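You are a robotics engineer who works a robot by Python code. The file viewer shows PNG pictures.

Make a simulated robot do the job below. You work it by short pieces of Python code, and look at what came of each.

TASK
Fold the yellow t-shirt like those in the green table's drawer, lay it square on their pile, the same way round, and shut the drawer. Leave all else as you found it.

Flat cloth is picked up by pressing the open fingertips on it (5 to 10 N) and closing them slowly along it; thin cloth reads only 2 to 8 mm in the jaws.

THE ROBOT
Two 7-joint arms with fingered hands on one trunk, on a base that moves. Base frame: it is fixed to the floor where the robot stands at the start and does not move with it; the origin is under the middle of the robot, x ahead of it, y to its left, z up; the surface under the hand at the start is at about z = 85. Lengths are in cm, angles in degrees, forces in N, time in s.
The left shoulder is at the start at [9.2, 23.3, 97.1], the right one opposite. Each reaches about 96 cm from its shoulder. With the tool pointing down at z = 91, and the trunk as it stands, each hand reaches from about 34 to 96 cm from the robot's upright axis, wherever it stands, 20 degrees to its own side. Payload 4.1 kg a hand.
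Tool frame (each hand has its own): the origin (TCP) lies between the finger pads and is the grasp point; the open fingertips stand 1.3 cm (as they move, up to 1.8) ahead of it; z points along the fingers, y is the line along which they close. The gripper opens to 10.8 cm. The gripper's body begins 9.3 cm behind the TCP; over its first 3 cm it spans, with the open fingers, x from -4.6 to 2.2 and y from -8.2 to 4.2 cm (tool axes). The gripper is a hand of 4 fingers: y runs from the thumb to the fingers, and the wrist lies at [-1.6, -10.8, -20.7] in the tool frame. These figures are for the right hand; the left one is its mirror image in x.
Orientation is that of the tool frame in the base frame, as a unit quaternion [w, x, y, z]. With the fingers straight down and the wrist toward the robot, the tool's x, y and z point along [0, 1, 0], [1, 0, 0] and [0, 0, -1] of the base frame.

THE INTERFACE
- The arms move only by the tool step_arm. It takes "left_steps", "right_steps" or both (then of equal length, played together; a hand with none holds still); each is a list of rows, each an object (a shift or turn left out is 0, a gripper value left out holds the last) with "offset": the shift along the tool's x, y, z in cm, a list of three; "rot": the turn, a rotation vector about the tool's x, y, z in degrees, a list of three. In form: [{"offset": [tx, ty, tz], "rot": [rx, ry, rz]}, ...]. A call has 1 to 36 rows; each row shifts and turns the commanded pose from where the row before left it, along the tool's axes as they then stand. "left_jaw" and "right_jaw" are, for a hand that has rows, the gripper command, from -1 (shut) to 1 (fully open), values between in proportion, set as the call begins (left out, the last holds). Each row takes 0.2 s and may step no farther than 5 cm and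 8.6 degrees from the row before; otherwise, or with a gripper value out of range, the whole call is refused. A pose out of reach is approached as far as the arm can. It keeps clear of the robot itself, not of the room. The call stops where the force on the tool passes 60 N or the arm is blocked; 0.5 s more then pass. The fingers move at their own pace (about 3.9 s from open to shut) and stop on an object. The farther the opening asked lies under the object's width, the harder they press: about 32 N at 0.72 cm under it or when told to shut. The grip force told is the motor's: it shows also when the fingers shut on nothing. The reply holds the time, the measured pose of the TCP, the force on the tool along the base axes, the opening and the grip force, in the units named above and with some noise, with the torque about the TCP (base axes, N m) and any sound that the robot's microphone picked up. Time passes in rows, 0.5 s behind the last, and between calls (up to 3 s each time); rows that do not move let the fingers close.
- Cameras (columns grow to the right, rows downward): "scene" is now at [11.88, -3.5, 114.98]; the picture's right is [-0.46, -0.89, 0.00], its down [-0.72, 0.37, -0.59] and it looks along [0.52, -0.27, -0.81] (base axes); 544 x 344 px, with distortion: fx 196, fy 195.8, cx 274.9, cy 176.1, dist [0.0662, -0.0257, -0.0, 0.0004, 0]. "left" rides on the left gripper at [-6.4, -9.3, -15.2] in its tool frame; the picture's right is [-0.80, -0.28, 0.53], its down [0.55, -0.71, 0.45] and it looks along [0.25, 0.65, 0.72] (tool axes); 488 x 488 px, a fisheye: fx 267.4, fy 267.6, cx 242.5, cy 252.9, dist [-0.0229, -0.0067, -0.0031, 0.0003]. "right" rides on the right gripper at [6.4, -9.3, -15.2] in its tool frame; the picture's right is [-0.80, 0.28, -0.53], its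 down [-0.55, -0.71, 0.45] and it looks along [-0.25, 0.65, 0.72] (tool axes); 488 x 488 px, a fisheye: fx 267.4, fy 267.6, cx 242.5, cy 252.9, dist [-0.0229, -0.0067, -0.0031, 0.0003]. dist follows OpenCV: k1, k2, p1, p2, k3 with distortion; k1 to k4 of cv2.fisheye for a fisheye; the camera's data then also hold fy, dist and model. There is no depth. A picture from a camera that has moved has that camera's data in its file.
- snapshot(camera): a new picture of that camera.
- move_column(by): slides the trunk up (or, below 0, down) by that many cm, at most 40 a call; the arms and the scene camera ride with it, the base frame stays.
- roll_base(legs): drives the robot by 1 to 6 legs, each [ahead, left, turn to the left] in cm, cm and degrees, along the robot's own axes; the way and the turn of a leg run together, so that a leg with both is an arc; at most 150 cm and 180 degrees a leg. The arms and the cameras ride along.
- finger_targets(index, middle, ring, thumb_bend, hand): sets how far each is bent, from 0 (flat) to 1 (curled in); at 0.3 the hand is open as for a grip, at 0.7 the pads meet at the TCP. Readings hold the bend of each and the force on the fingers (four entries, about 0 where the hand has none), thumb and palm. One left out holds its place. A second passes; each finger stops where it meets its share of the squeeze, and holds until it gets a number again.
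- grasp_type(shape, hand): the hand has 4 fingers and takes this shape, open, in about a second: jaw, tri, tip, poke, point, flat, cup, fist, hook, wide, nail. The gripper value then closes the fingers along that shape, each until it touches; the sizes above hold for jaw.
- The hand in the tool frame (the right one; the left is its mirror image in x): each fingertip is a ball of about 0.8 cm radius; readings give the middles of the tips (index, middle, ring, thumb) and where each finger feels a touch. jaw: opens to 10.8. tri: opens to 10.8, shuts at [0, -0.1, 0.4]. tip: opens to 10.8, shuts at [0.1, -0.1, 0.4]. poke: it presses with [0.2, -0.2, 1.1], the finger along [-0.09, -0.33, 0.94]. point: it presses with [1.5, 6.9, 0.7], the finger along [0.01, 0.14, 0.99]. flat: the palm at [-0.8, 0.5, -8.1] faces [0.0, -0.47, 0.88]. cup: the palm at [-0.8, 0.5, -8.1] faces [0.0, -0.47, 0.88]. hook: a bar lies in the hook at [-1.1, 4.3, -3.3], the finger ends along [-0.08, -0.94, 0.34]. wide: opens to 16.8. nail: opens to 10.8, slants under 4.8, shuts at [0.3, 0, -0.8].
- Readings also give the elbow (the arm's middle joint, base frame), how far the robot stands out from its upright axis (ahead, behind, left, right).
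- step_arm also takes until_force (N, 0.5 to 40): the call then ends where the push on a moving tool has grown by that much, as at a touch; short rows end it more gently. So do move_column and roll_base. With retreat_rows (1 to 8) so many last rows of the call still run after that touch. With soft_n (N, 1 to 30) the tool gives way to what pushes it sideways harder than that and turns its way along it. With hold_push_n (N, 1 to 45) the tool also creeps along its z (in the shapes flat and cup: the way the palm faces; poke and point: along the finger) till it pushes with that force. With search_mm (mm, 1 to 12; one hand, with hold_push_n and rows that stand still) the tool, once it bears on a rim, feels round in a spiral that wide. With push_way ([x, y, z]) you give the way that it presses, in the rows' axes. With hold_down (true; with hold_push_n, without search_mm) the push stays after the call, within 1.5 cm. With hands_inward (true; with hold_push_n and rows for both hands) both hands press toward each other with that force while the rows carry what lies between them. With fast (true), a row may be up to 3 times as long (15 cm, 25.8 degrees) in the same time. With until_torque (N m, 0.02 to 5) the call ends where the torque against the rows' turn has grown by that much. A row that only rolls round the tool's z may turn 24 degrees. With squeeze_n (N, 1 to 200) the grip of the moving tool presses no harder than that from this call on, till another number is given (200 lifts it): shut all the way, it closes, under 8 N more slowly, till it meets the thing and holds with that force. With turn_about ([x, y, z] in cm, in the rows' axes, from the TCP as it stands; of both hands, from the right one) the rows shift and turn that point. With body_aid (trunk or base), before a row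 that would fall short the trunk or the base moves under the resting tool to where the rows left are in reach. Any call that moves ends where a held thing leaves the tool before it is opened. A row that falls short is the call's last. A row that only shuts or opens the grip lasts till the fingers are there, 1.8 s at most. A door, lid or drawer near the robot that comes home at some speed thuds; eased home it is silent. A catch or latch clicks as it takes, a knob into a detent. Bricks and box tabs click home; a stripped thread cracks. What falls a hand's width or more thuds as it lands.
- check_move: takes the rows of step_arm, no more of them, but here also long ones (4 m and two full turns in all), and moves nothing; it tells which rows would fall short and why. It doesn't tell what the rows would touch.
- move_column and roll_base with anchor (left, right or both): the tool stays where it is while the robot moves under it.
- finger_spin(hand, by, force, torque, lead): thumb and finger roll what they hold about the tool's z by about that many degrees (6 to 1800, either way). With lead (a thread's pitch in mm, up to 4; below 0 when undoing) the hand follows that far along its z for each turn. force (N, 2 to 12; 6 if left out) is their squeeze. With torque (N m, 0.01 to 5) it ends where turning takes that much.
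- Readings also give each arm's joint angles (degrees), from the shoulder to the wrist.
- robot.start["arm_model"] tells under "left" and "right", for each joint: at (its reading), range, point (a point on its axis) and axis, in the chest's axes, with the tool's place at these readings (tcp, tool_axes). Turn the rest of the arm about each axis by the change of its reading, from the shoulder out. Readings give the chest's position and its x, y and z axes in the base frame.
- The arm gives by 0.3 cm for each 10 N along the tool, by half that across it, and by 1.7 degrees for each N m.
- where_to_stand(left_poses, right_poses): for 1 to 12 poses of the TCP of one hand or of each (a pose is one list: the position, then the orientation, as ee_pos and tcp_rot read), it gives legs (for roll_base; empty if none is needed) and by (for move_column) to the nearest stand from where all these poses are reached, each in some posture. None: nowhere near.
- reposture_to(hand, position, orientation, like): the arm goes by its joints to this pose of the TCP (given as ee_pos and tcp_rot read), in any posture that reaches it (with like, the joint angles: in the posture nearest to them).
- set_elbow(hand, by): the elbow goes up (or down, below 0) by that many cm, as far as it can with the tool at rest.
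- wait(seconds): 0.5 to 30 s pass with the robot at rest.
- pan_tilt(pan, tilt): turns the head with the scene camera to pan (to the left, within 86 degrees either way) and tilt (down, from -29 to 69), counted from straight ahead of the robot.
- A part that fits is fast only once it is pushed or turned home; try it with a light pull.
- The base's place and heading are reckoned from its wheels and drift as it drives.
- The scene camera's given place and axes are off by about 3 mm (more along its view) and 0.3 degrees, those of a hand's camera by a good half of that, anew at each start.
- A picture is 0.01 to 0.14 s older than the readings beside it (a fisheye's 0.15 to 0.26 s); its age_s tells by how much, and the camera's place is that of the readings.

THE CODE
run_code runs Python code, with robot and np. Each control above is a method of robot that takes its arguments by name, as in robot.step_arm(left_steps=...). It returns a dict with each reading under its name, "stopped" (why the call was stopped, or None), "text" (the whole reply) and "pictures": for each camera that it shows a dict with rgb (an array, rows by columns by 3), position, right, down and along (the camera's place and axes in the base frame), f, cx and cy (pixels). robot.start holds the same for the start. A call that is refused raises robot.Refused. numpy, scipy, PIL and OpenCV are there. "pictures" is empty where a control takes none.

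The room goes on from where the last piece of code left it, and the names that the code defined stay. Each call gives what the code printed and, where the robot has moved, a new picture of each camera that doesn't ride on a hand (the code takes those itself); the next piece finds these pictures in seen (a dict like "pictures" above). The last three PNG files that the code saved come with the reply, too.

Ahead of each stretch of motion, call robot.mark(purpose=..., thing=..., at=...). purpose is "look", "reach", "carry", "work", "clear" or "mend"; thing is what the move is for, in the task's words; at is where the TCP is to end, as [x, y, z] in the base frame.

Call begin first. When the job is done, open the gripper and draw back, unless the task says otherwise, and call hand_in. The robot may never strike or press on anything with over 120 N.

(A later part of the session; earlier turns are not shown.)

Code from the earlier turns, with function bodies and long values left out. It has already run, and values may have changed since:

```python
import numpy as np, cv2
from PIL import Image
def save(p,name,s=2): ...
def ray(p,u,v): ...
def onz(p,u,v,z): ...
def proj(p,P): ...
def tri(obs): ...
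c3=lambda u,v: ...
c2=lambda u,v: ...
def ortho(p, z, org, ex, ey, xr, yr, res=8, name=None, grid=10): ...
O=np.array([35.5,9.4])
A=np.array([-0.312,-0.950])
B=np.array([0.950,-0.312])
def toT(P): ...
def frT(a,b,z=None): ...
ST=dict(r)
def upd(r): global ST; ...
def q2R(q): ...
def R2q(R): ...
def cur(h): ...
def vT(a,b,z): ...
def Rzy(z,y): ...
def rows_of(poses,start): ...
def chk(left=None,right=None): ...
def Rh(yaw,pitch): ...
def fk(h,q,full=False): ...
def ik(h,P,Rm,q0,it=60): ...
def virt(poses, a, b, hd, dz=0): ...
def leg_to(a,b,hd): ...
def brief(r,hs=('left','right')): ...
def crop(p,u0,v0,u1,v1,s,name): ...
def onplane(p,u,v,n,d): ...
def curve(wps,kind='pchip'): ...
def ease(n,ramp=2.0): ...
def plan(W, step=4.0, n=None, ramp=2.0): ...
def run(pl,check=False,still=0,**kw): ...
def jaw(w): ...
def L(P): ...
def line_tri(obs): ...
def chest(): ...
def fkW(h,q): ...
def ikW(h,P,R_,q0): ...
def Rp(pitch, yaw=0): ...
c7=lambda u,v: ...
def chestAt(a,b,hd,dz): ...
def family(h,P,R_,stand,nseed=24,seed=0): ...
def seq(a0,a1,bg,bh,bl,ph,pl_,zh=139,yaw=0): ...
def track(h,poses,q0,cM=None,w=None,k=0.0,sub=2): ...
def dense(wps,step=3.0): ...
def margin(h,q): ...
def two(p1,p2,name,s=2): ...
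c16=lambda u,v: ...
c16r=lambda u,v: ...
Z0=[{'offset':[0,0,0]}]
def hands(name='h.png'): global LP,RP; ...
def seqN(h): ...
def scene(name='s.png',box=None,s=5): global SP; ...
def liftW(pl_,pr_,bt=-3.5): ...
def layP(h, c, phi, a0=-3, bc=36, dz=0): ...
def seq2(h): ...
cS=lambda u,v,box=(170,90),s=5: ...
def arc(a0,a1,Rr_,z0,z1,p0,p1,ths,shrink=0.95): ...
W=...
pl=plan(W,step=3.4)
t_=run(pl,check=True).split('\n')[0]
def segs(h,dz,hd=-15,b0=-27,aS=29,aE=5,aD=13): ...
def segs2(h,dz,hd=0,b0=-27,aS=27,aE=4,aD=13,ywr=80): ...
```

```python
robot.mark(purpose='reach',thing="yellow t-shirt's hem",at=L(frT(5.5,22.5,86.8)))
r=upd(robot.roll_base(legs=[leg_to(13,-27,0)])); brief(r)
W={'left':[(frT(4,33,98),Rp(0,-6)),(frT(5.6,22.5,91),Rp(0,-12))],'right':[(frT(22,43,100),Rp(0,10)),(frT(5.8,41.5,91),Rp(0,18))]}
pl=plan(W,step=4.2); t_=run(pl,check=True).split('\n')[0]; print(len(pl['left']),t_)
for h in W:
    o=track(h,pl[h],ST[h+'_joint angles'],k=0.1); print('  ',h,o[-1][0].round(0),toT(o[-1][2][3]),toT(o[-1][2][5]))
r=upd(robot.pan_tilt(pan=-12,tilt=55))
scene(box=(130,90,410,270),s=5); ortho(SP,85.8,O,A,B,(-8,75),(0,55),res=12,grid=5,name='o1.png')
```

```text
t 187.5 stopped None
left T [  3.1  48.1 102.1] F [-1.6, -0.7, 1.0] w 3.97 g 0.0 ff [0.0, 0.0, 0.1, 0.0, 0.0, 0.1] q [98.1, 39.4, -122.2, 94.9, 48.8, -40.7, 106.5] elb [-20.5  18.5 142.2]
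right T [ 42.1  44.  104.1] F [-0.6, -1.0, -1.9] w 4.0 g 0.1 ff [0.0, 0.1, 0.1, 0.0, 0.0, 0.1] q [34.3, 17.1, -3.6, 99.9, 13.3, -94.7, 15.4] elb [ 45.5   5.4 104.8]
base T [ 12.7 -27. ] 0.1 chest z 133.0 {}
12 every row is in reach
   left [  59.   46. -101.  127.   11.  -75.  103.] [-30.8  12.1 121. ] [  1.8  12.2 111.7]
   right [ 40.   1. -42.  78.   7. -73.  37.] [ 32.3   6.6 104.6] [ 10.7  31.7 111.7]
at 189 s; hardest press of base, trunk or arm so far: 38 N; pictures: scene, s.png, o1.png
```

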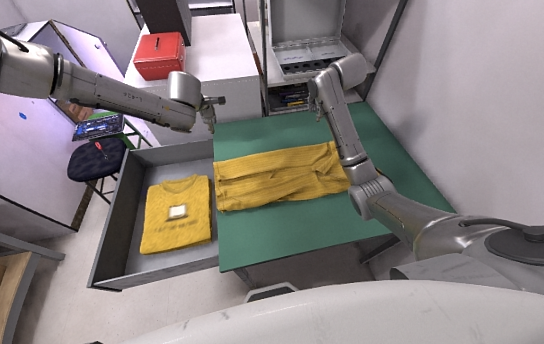

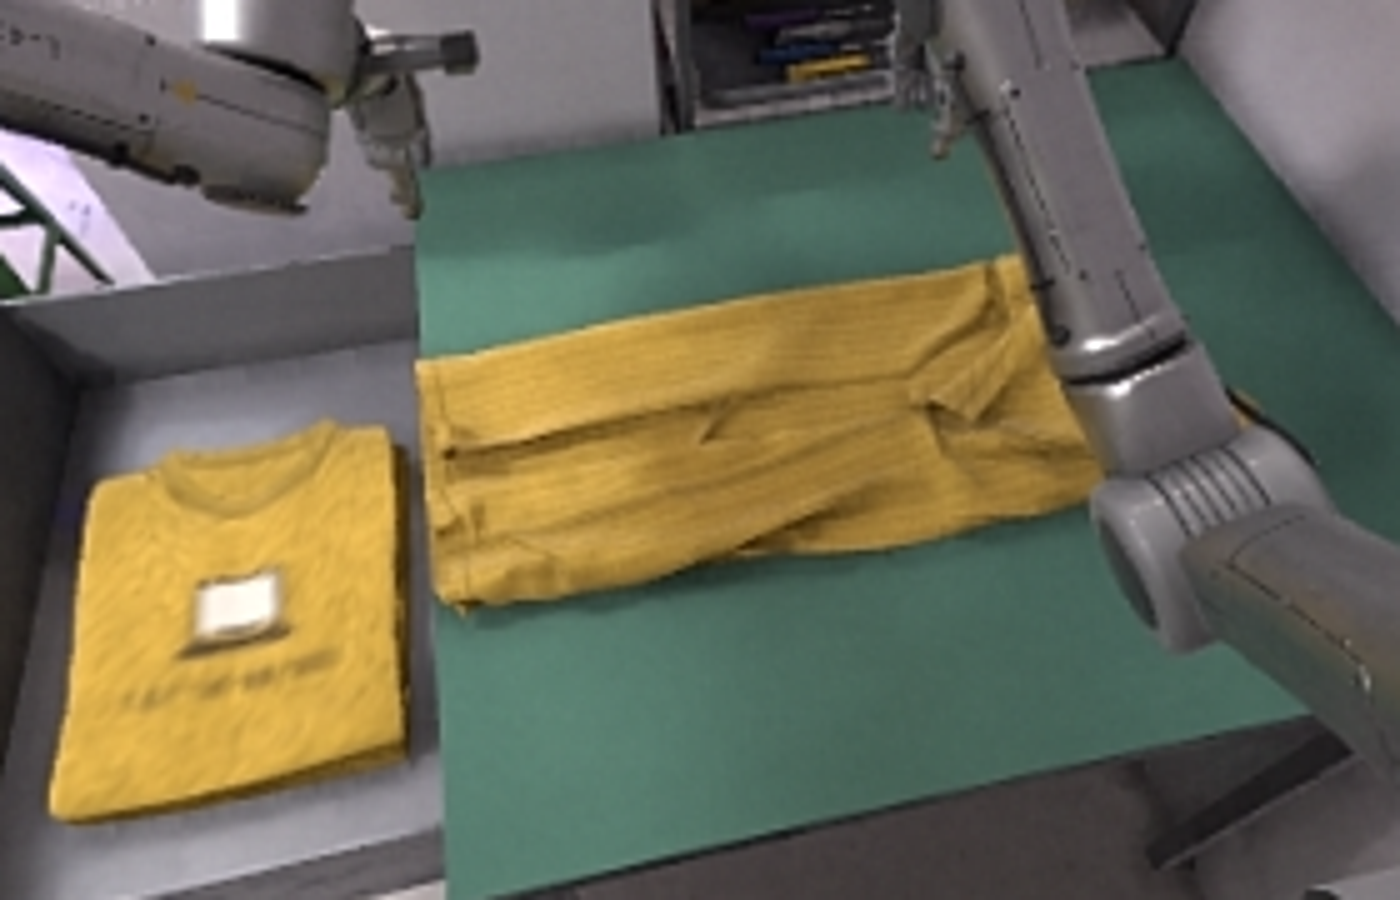

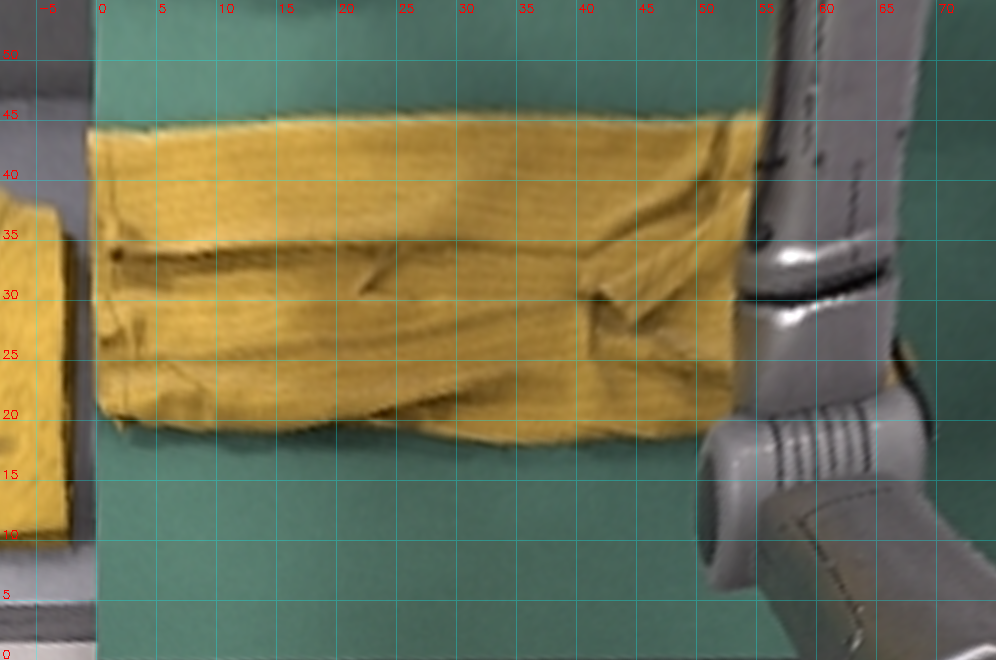

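```python
W={'left':[(frT(4,33,98),Rp(0,-6)),(frT(5.4,21.6,91.5),Rp(0,-10)),(frT(5.6,21.0,87.6),Rp(0,-10))],'right':[(frT(22,43.5,100),Rp(0,8)),(frT(7,42.8,92),Rp(0,12)),(frT(5.0,42.7,87.6),Rp(0,12))]}
pl=plan(W,step=4.2); t_=run(pl,check=True).split('\n')[0]; print(len(pl['left']),t_)
if t_.startswith('every'):
    r=run(pl); brief(r)
    if r['stopped'] is None:
        r=upd(robot.step_arm(left_steps=[{'offset':[0,0,0.4]}]*2+Z0*5,right_steps=[{'offset':[0,0,0.4]}]*2+Z0*5,hold_push_n=6)); brief(r)
    hands()
```

```text
13 every row is in reach
t 192.3 stopped None
left T [ 5.6 21.  87.6] F [0.6, 0.3, 2.6] w 3.97 g 0.1 ff [0.0, 0.1, 0.0, 0.0, 0.0, 0.0] q [77.5, 38.3, -127.5, 124.3, 6.8, -69.1, 130.8] elb [-24.1  17.4 128.7]
right T [ 5.1 42.8 87.5] F [-1.1, 0.0, 1.1] w 4.0 g 0.0 ff [0.1, 0.1, 0.0, 0.1, 0.1, 0.0] q [45.9, 5.3, -55.8, 70.9, 10.8, -67.3, 55.1] elb [ 34.1   9.3 107.2]
base T [ 12.7 -27. ] 0.1 chest z 132.99 {}
t 194.2 stopped None
left T [ 5.7 21.  86.7] F [1.2, -1.7, 3.0] w 4.0 g 0.1 ff [0.0, 0.0, 0.2, 0.1, 0.0, 0.1] q [76.4, 37.7, -127.4, 123.0, 6.2, -68.9, 130.8] elb [-24.   17.4 127.8]
right T [ 5.1 42.8 86.6] F [-0.6, -1.5, 6.0] w 4.03 g 0.0 ff [0.0, 0.0, 0.0, 0.0, 0.1, 0.0] q [45.7, 4.9, -56.1, 69.2, 10.6, -66.0, 55.0] elb [ 33.8   9.1 107.1]
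base T [ 12.7 -27. ] 0.1 chest z 132.99 {}
at 194 s; hardest press of base, trunk or arm so far: 38 N; pictures: scene, h.png
```

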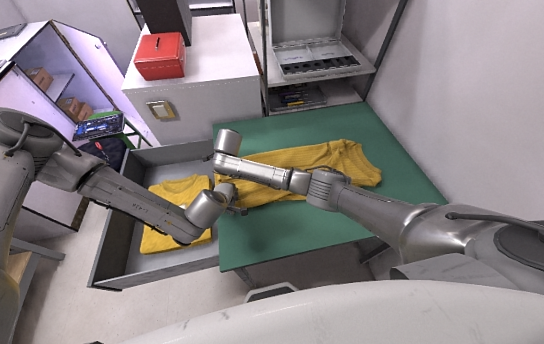

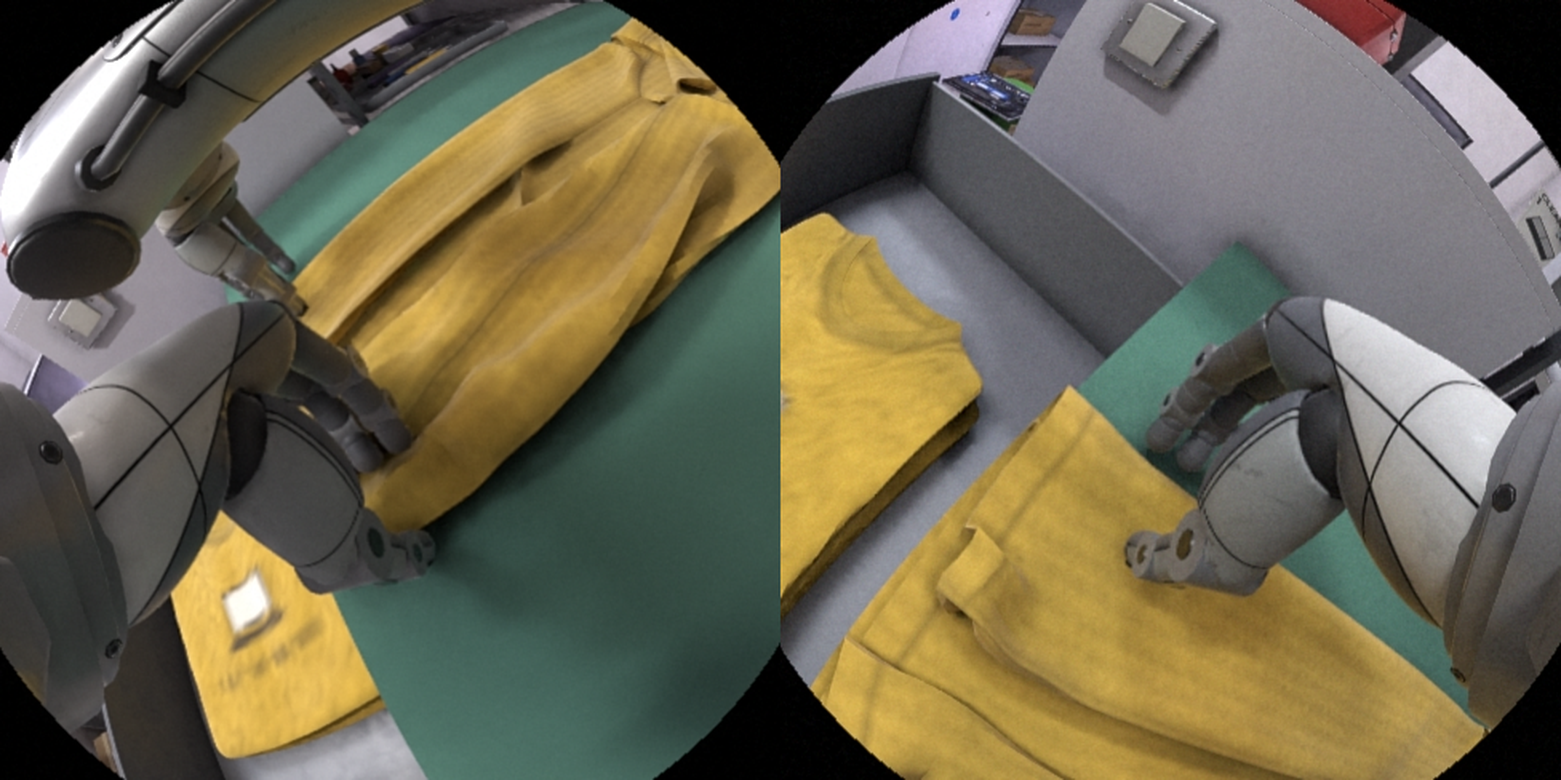

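```python
robot.mark(purpose='work',thing="yellow t-shirt's hem",at=L(frT(1,20.5,89)))
r=upd(robot.step_arm(left_steps=[{'offset':[0,0,0.2]}]+Z0*2,hold_push_n=6)); brief(r,('left',))
r=upd(robot.step_arm(left_steps=Z0*2,right_steps=Z0*2,hold_push_n=6,left_jaw=-1,right_jaw=-1)); brief(r); print(r['left_fingertips'],r['right_fingertips'])
if r['stopped'] is None:
    pl=plan({'left':[(frT(4.8,20.8,90),Rp(0,-10))],'right':[(frT(4.2,43.0,90),Rp(0,12))]},step=1.5)
    r=run(pl); brief(r)
hands()
```

```text
t 195.3 stopped None
left T [ 5.7 21.  86.6] F [-0.1, 0.2, 5.9] w 4.0 g 0.1 ff [0.1, 0.0, 0.0, 0.0, 0.1, 0.0] q [76.2, 37.5, -127.5, 122.8, 5.9, -69.6, 130.7] elb [-23.9  17.3 127.6]
base T [ 12.7 -27. ] 0.1 chest z 132.99 {}
t 198.2 stopped None
left T [ 5.7 21.  86.5] F [0.6, -0.5, 4.2] w 0.0 g 32.1 ff [0.0, 0.0, 0.0, 0.1, 0.0, 0.1] q [76.2, 37.5, -127.5, 122.7, 6.1, -69.2, 130.6] elb [-23.9  17.4 127.7]
right T [ 5.1 42.7 86.5] F [-2.6, -0.9, 6.4] w 0.0 g 31.8 ff [0.1, 0.1, 0.0, 0.0, 0.0, 0.0] q [45.6, 4.8, -56.1, 69.0, 10.5, -65.8, 55.1] elb [ 33.7   9.1 107.1]
base T [ 12.7 -27. ] 0.1 chest z 132.99 {}
[[-0.48, 1.22, 0.27], [1.28, 0.53, 0.45], [2.73, 0.1, 0.02], [-0.2, -0.41, 0.25]] [[0.77, -0.09, 0.32], [-0.95, 0.1, 0.41], [-2.6, -0.03, 0.11], [-0.04, -1.6, 0.22]]
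t 199.9 stopped None
left T [ 4.7 20.8 89.9] F [0.4, -1.2, 0.9] w 0.0 g 31.8 ff [0.1, 0.1, 0.0, 0.0, 0.0, 0.0] q [79.3, 40.9, -127.0, 128.2, 7.6, -70.5, 129.5] elb [-25.3  17.3 130.4]
right T [ 4.2 43.  89.8] F [-0.7, 0.2, -1.4] w 0.0 g 32.1 ff [0.0, 0.0, 0.1, 0.1, 0.0, 0.1] q [47.2, 4.9, -54.5, 72.5, 11.9, -69.8, 54.1] elb [ 33.6   9.9 107.9]
base T [ 12.7 -27. ] 0.1 chest z 132.93 {}
at 200 s; hardest press of base, trunk or arm so far: 38 N; pictures: scene, h.png
```

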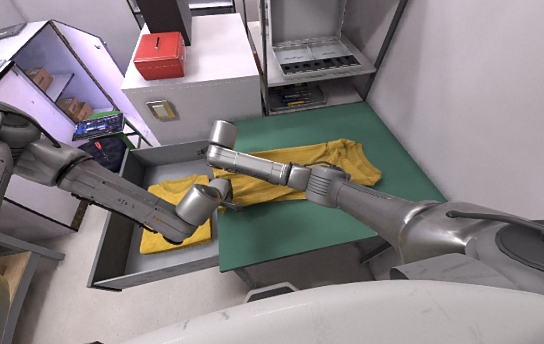

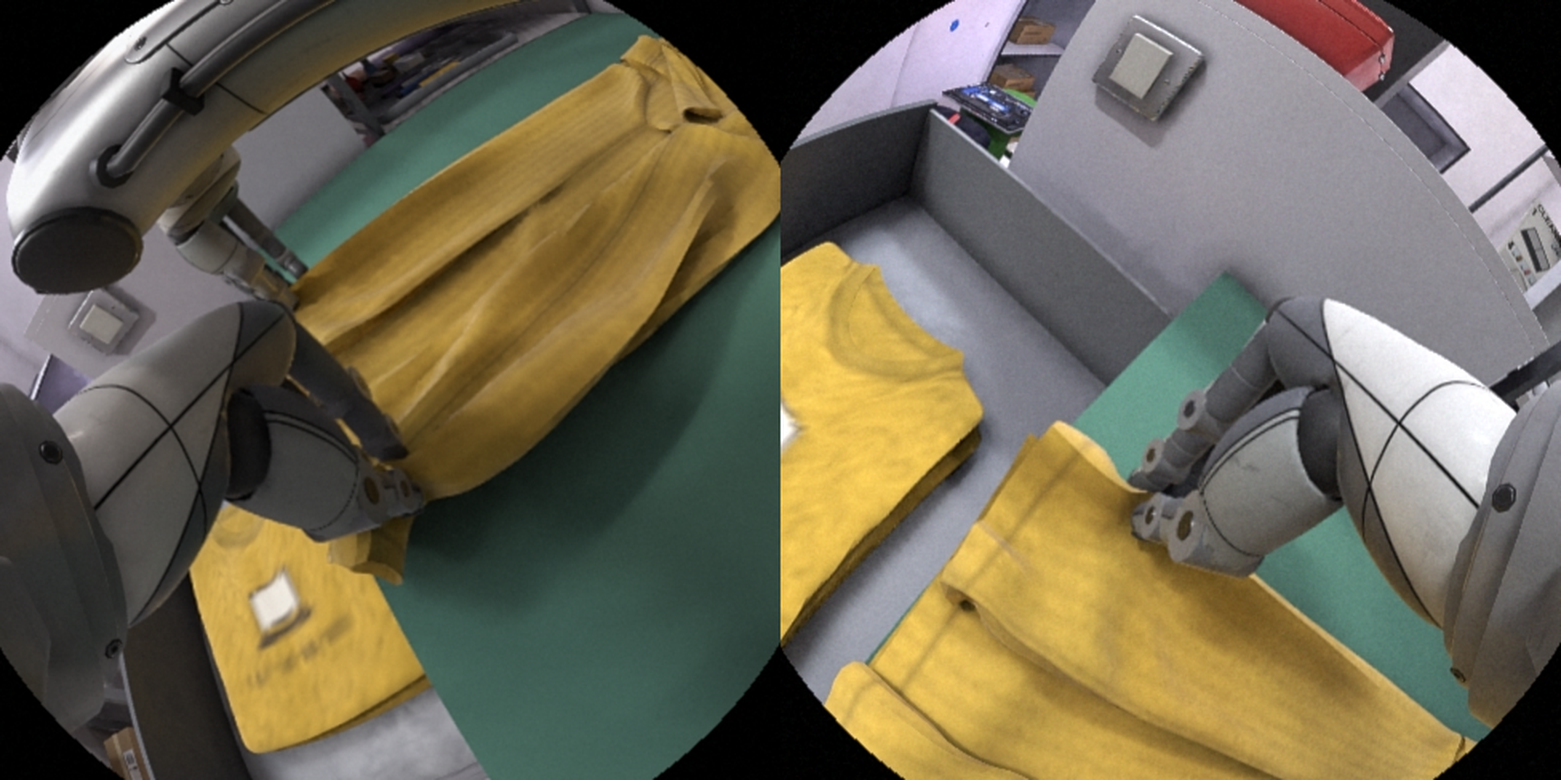

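```python
W={'left':[(frT(1.5,20.2,89.3),Rp(0,-10)),(frT(-0.1,19.9,87.0),Rp(0,-10))],'right':[(frT(1.5,43.7,89.3),Rp(0,12)),(frT(0.2,44.2,87.0),Rp(0,12))]}
pl=plan(W,step=1.3); t_=run(pl,check=True).split('\n')[0]; print(len(pl['left']),t_)
robot.mark(purpose='work',thing="yellow t-shirt's hem",at=L(frT(-0.1,19.9,87)))
if t_.startswith('every'):
    r=run(pl); brief(r)
    robot.mark(purpose='clear',thing="yellow t-shirt's hem",at=L(frT(6,21,99)))
    r=upd(robot.step_arm(left_steps=Z0,right_steps=Z0,left_jaw=jaw(4),right_jaw=jaw(4))); brief(r)
    W={'left':[(frT(0,19.9,92),Rp(0,-10)),(frT(7,21,99),Rp(0,-30))],'right':[(frT(0.3,44.2,92),Rp(0,12)),(frT(9,43,99),Rp(0,32))]}
    pl=plan(W,step=3.5); r=run(pl,left_jaw=jaw(5),right_jaw=jaw(5)); brief(r)
    hands(); scene(box=(130,90,410,270),s=5)
    i1=ortho(LP,85.8,O,A,B,(-12,25),(10,55),res=15,grid=5); i2=ortho(RP,85.8,O,A,B,(-12,25),(10,55),res=15,grid=5); Image.fromarray(np.hstack([i1,i2])).save('o1.png')
```

```text
7 every row is in reach
t 202.1 stopped None
left T [-0.  19.9 86.9] F [3.1, -1.2, 3.8] w 0.0 g 32.2 ff [0.1, 0.0, 0.0, 0.0, 0.0, 0.0] q [69.3, 48.5, -124.1, 126.3, -0.7, -67.6, 123.6] elb [-31.3  13.3 126.6]
right T [ 0.2 44.2 87. ] F [-3.5, 0.5, 1.7] w 0.0 g 32.0 ff [0.0, 0.0, 0.0, 0.1, 0.1, 0.1] q [51.6, -1.1, -58.7, 58.0, 12.6, -62.3, 57.8] elb [ 28.9  10.6 109.7]
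base T [ 12.7 -27. ] 0.1 chest z 133.07 {}
t 203.6 stopped None
left T [-0.1 19.8 86.9] F [1.1, 0.6, 3.2] w 4.0 g 0.1 ff [0.0, 0.1, 0.0, 0.0, 0.0, 0.0] q [69.3, 48.5, -124.2, 126.4, -0.6, -67.6, 123.6] elb [-31.3  13.3 126.6]
right T [ 0.2 44.2 87. ] F [-1.1, -0.5, 0.7] w 4.06 g 0.0 ff [0.0, 0.0, 0.0, 0.0, 0.0, 0.0] q [51.5, -1.1, -58.7, 58.0, 12.5, -62.2, 57.9] elb [ 29.   10.5 109.7]
base T [ 12.7 -27. ] 0.1 chest z 133.06 {}
t 205.9 stopped None
left T [ 7.1 21.1 99. ] F [1.1, -0.3, -0.4] w 4.83 g 0.1 ff [0.1, 0.0, 0.1, 0.0, 0.0, 0.0] q [88.1, 49.1, -122.1, 135.6, 11.6, -57.3, 109.5] elb [-28.2  16.  137.6]
right T [ 9. 43. 99.] F [0.0, 0.7, -0.3] w 4.9 g 0.1 ff [0.1, 0.1, 0.0, 0.0, 0.0, 0.0] q [51.8, 18.4, -51.2, 89.8, 32.5, -71.9, 34.2] elb [ 41.8  13.  112.1]
base T [ 12.7 -27. ] 0.1 chest z 132.96 {}
at 206 s; hardest press of base, trunk or arm so far: 38 N; pictures: scene, h.png, s.png, o1.png
```

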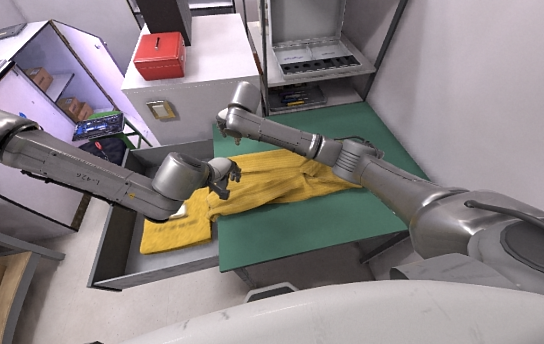

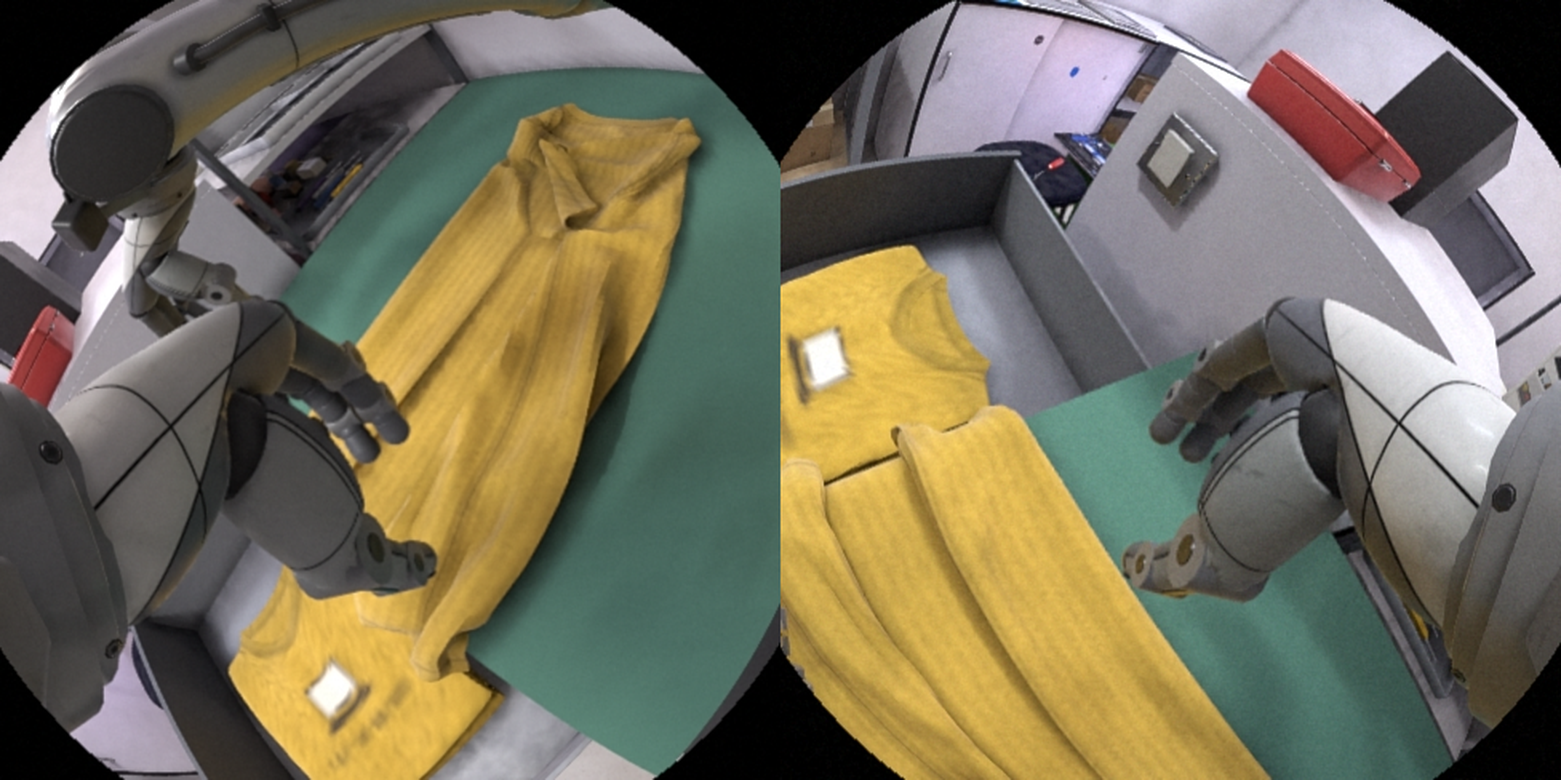

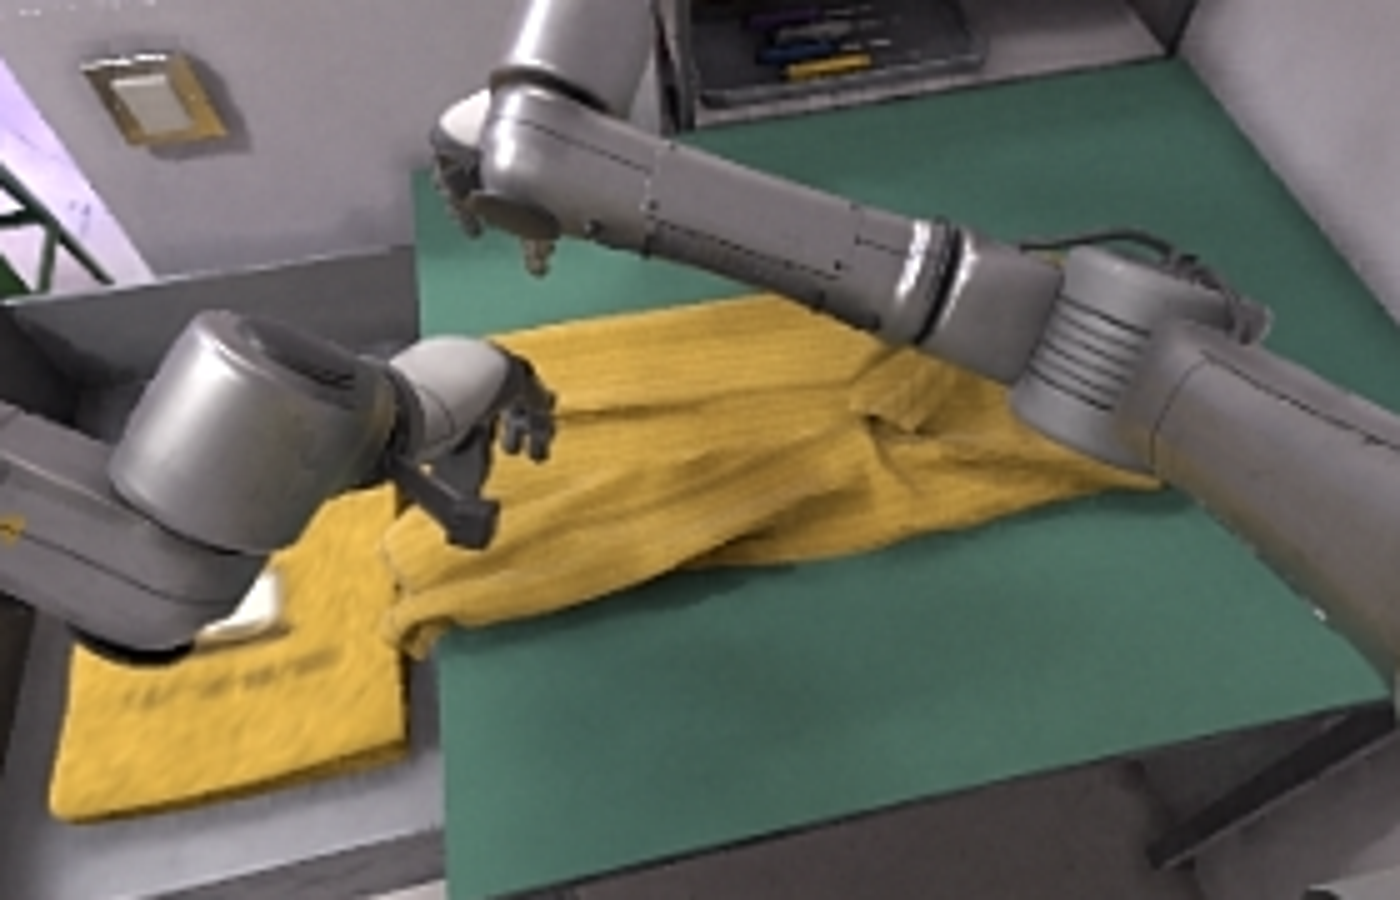

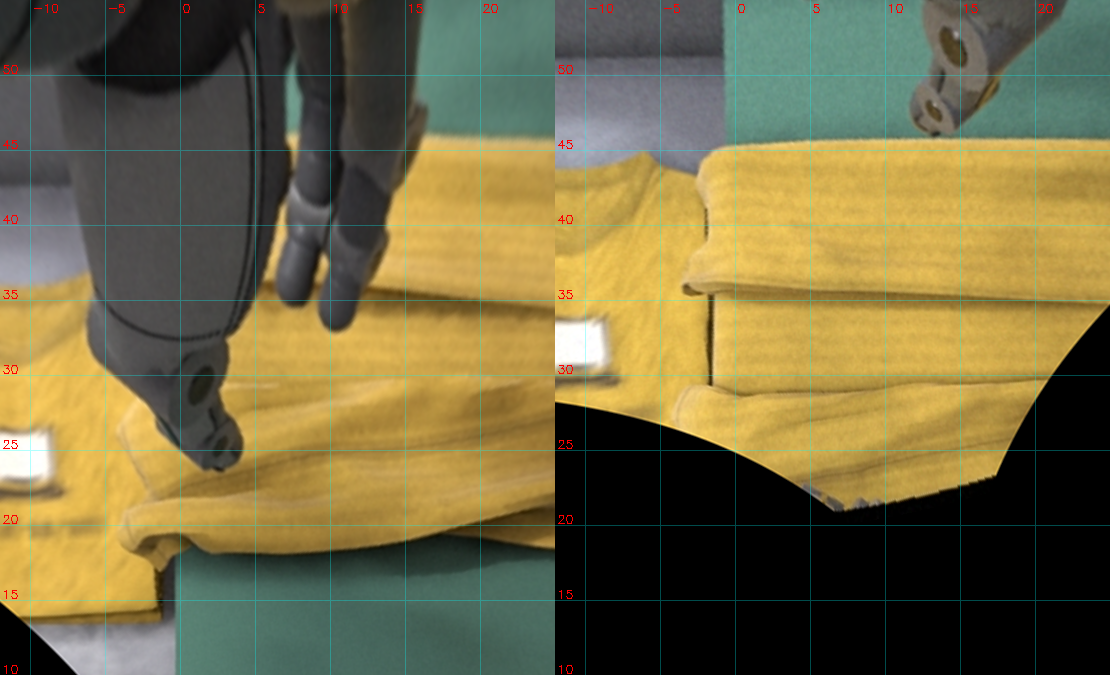

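```python
robot.mark(purpose='reach',thing="yellow t-shirt's shoulders",at=L(frT(60,22,87)))
W={'left':[(frT(26,20,101),Rp(0,-62)),(frT(45,19,98),Rp(0,-92))],'right':[(frT(28,40.5,101),Rp(0,58)),(frT(45,39,98),Rp(0,78))]}
pl=plan(W,step=4.4); t_=run(pl,check=True).split('\n')[0]; print(len(pl['left']),t_)
if t_.startswith('every'):
    r=run(pl); brief(r); print(r['stands out'])
    hands(); scene(box=(160,80,440,260),s=5)
    i1=ortho(LP,85.9,O,A,B,(40,75),(10,55),res=16,grid=5); i2=ortho(SP,85.9,O,A,B,(40,75),(10,55),res=16,grid=5); Image.fromarray(np.hstack([i1,i2])).save('o1.png')
```

```text
11 every row is in reach
t 210.2 stopped None
left T [45.  19.  98.1] F [1.7, -0.1, 1.7] w 4.83 g 0.1 ff [0.0, 0.0, 0.1, 0.0, 0.0, 0.0] q [83.5, 2.7, -90.2, 87.7, 69.0, -38.2, 17.1] elb [  0.6  18.2 127.3]
right T [45. 39. 98.] F [-0.2, 0.4, -0.4] w 4.9 g 0.0 ff [0.2, 0.0, 0.0, 0.0, 0.1, 0.1] q [41.9, 54.3, -34.4, 86.6, 94.9, -73.2, -52.0] elb [ 64.    4.4 119.2]
base T [ 12.7 -27. ] 0.1 chest z 133.07 {}
[71.0, 29.0, 31.0, 59.0]
at 210 s; hardest press of base, trunk or arm so far: 38 N; pictures: scene, h.png, s.png, o1.png
```

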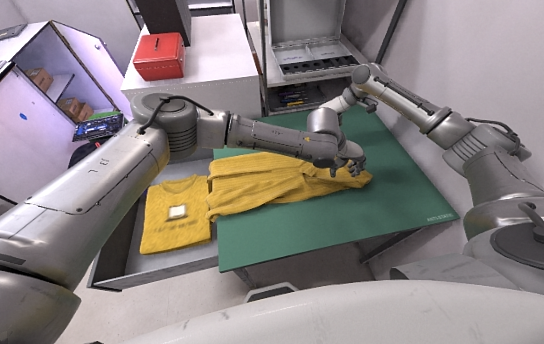

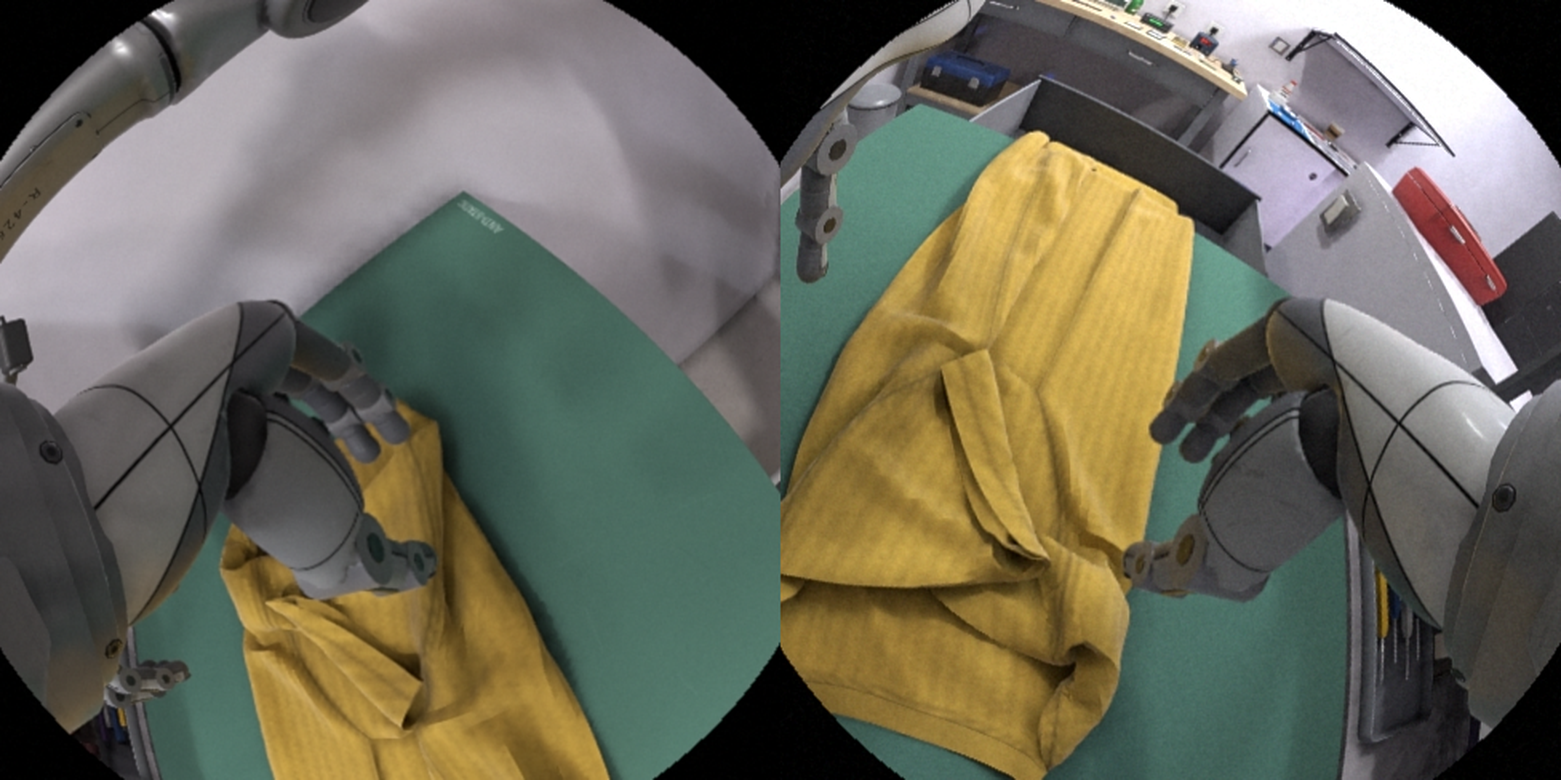

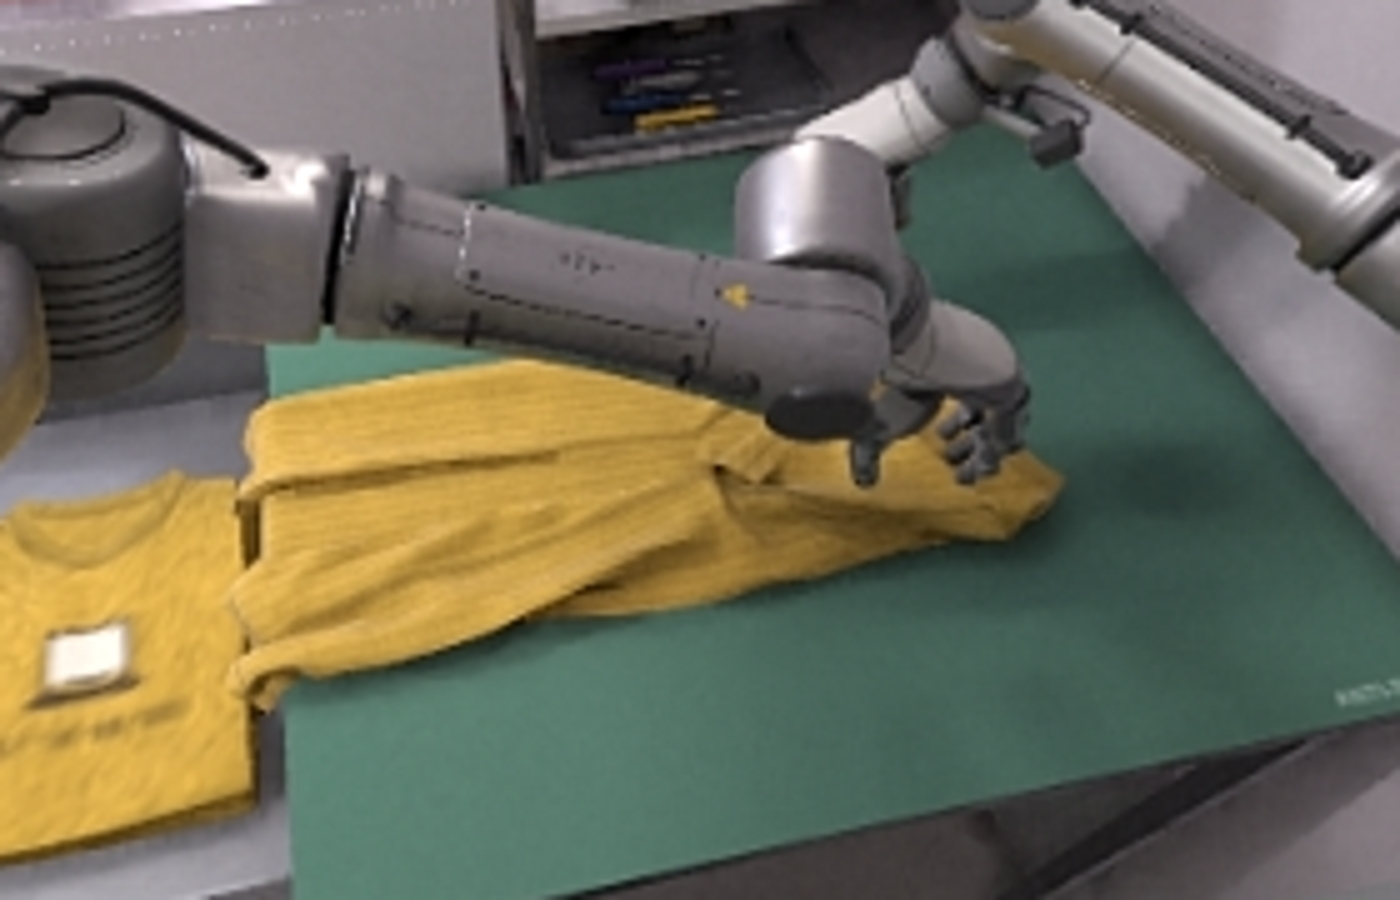

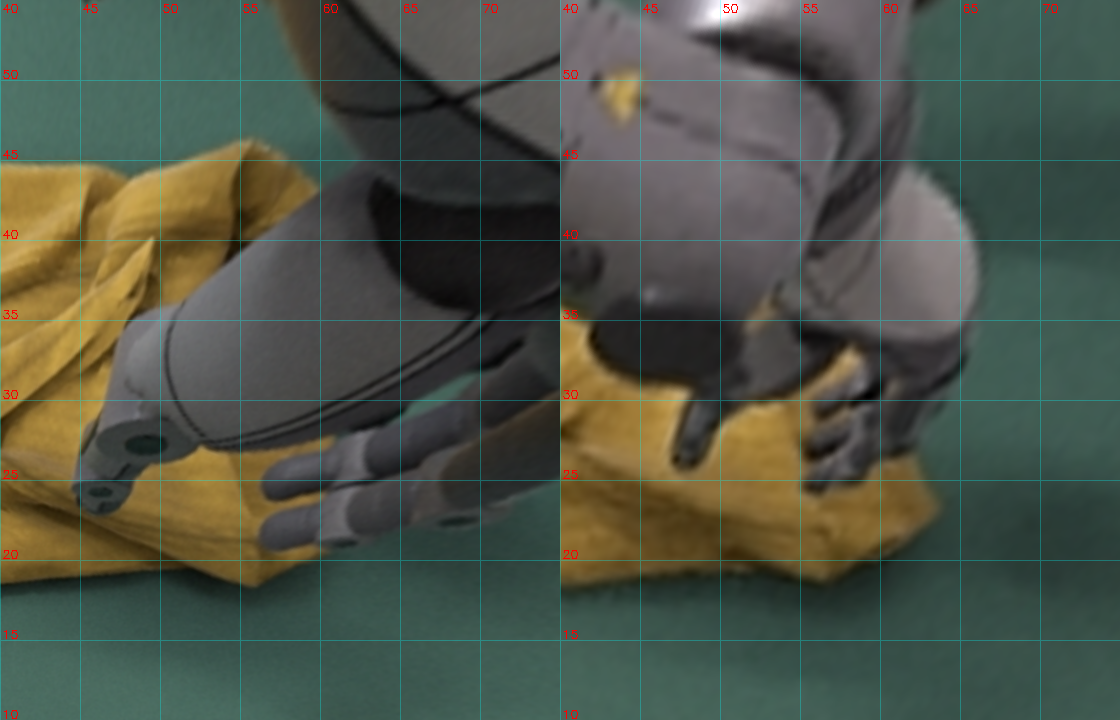

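```python
ortho(RP,86.2,O,A,B,(35,70),(12,52),res=24,grid=5,name='o1.png')
for n,o in dict(farpeak=[(RP,*c16r(1118,652)),(LP,*c16(221,568))],nearcorner=[(SP,*cS(1005,541,(160,80))),(LP,*c16(441,425))],neartip=[(SP,*cS(1064,480,(160,80))),(LP,*c16(400,400))]).items():
    X,e=tri(o); print(n,toT(X),e)
crop(RP,20,280,260,488,5,'a.png')
```

```text
farpeak [52.2 41.3 90.3] [0.58, 0.58]
nearcorner [55.9 18.3 85.8] [0.43, 0.43]
neartip [60.5 20.7 87.7] [1.62, 1.62]
at 210 s; hardest press of base, trunk or arm so far: 38 N; pictures: o1.png, a.png
```

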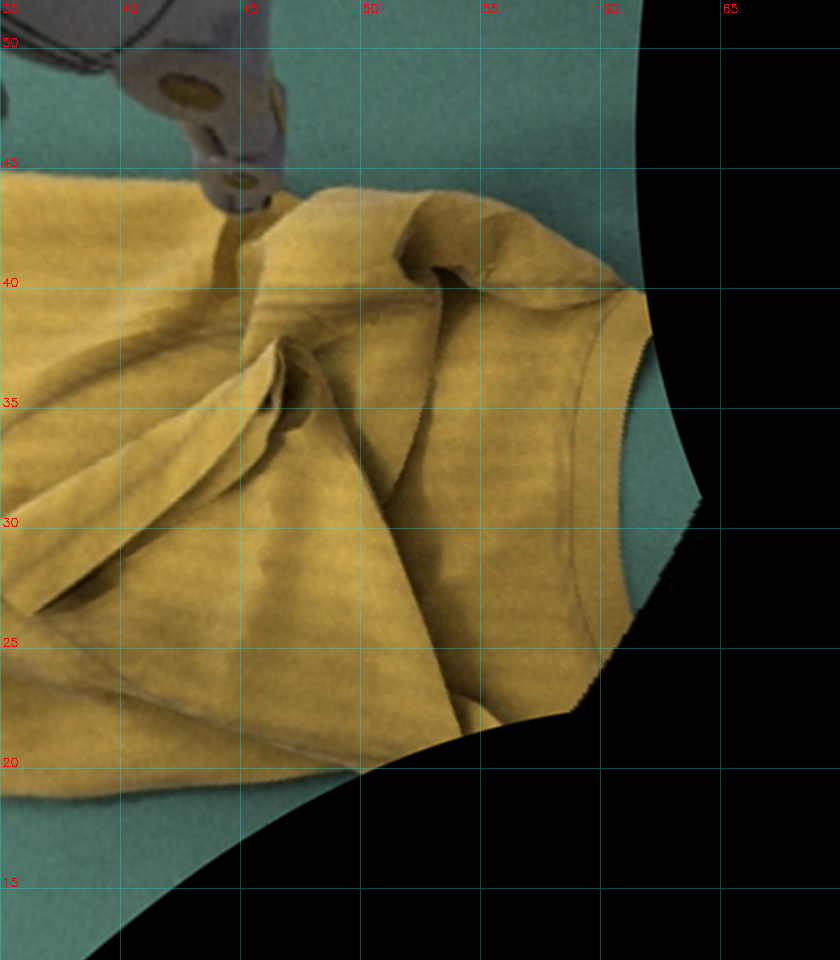

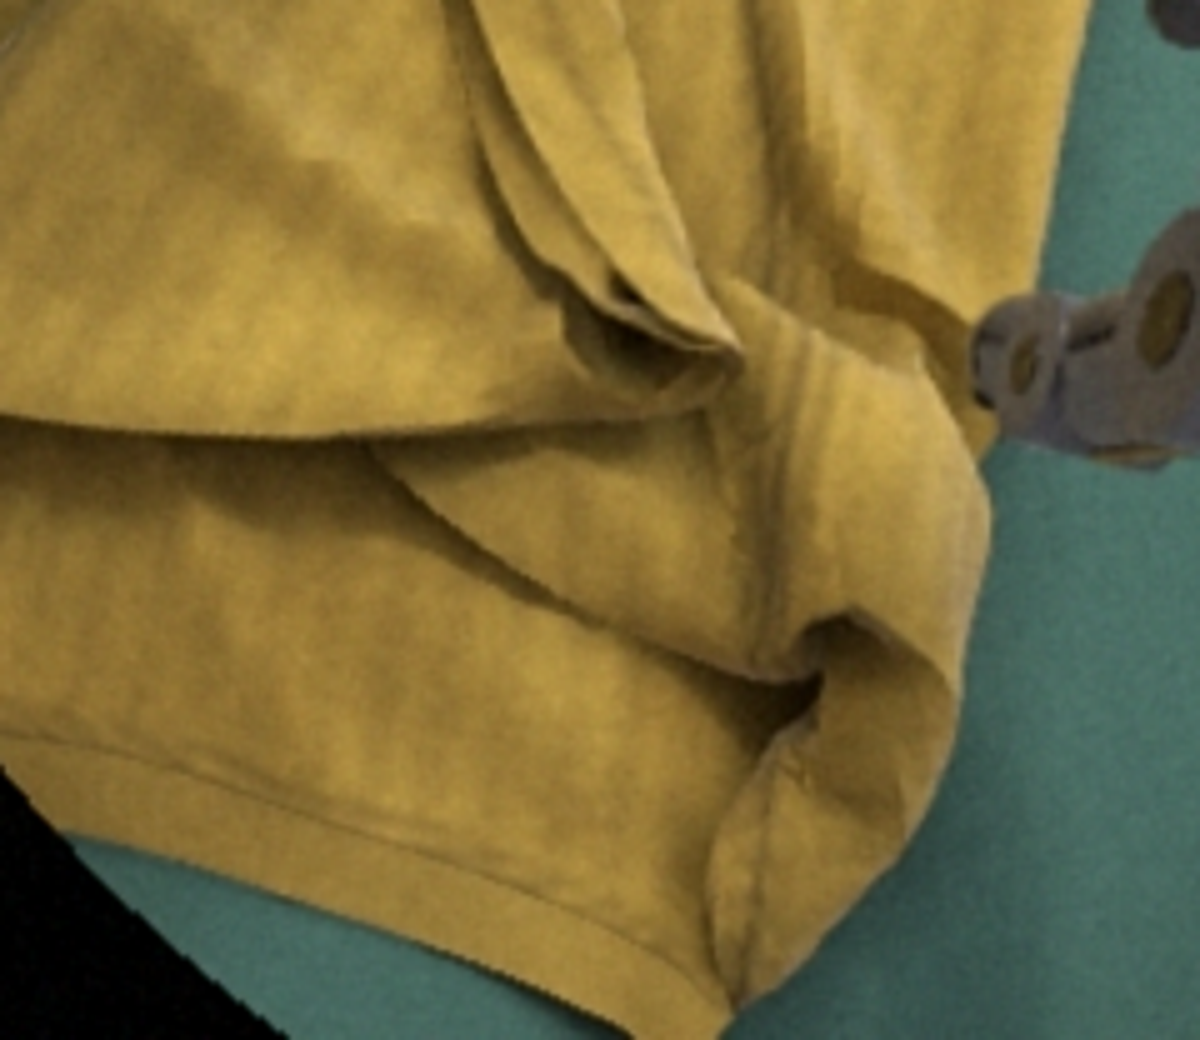

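```python
r=upd(robot.roll_base(legs=[leg_to(22.3,-25,0)])); brief(r); print(r['stands out'])
hands(); i1=ortho(RP,86.2,O,A,B,(44,68),(13,50),res=24,grid=5); i2=ortho(LP,86.2,O,A,B,(44,68),(13,50),res=24,grid=5); Image.fromarray(np.hstack([i1,i2])).save('o1.png')
```

```text
t 212.0 stopped None
left T [54.7 21.1 98.1] F [0.6, 0.5, 0.4] w 4.83 g 0.0 ff [0.1, 0.1, 0.1, 0.1, 0.0, 0.0] q [83.5, 2.8, -90.2, 87.9, 68.8, -38.3, 17.2] elb [ 10.4  20.3 127.3]
right T [54.8 41.1 98. ] F [-0.5, -1.1, -0.7] w 4.9 g 0.0 ff [0.0, 0.1, 0.0, 0.0, 0.1, 0.1] q [42.0, 54.2, -34.6, 86.5, 94.9, -73.4, -51.8] elb [ 73.7   6.6 119.2]
base T [ 22.7 -25.2] -0.1 chest z 133.07 {}
[72.0, 29.0, 31.0, 59.0]
at 212 s; hardest press of base, trunk or arm so far: 38 N; pictures: scene, h.png, o1.png
```

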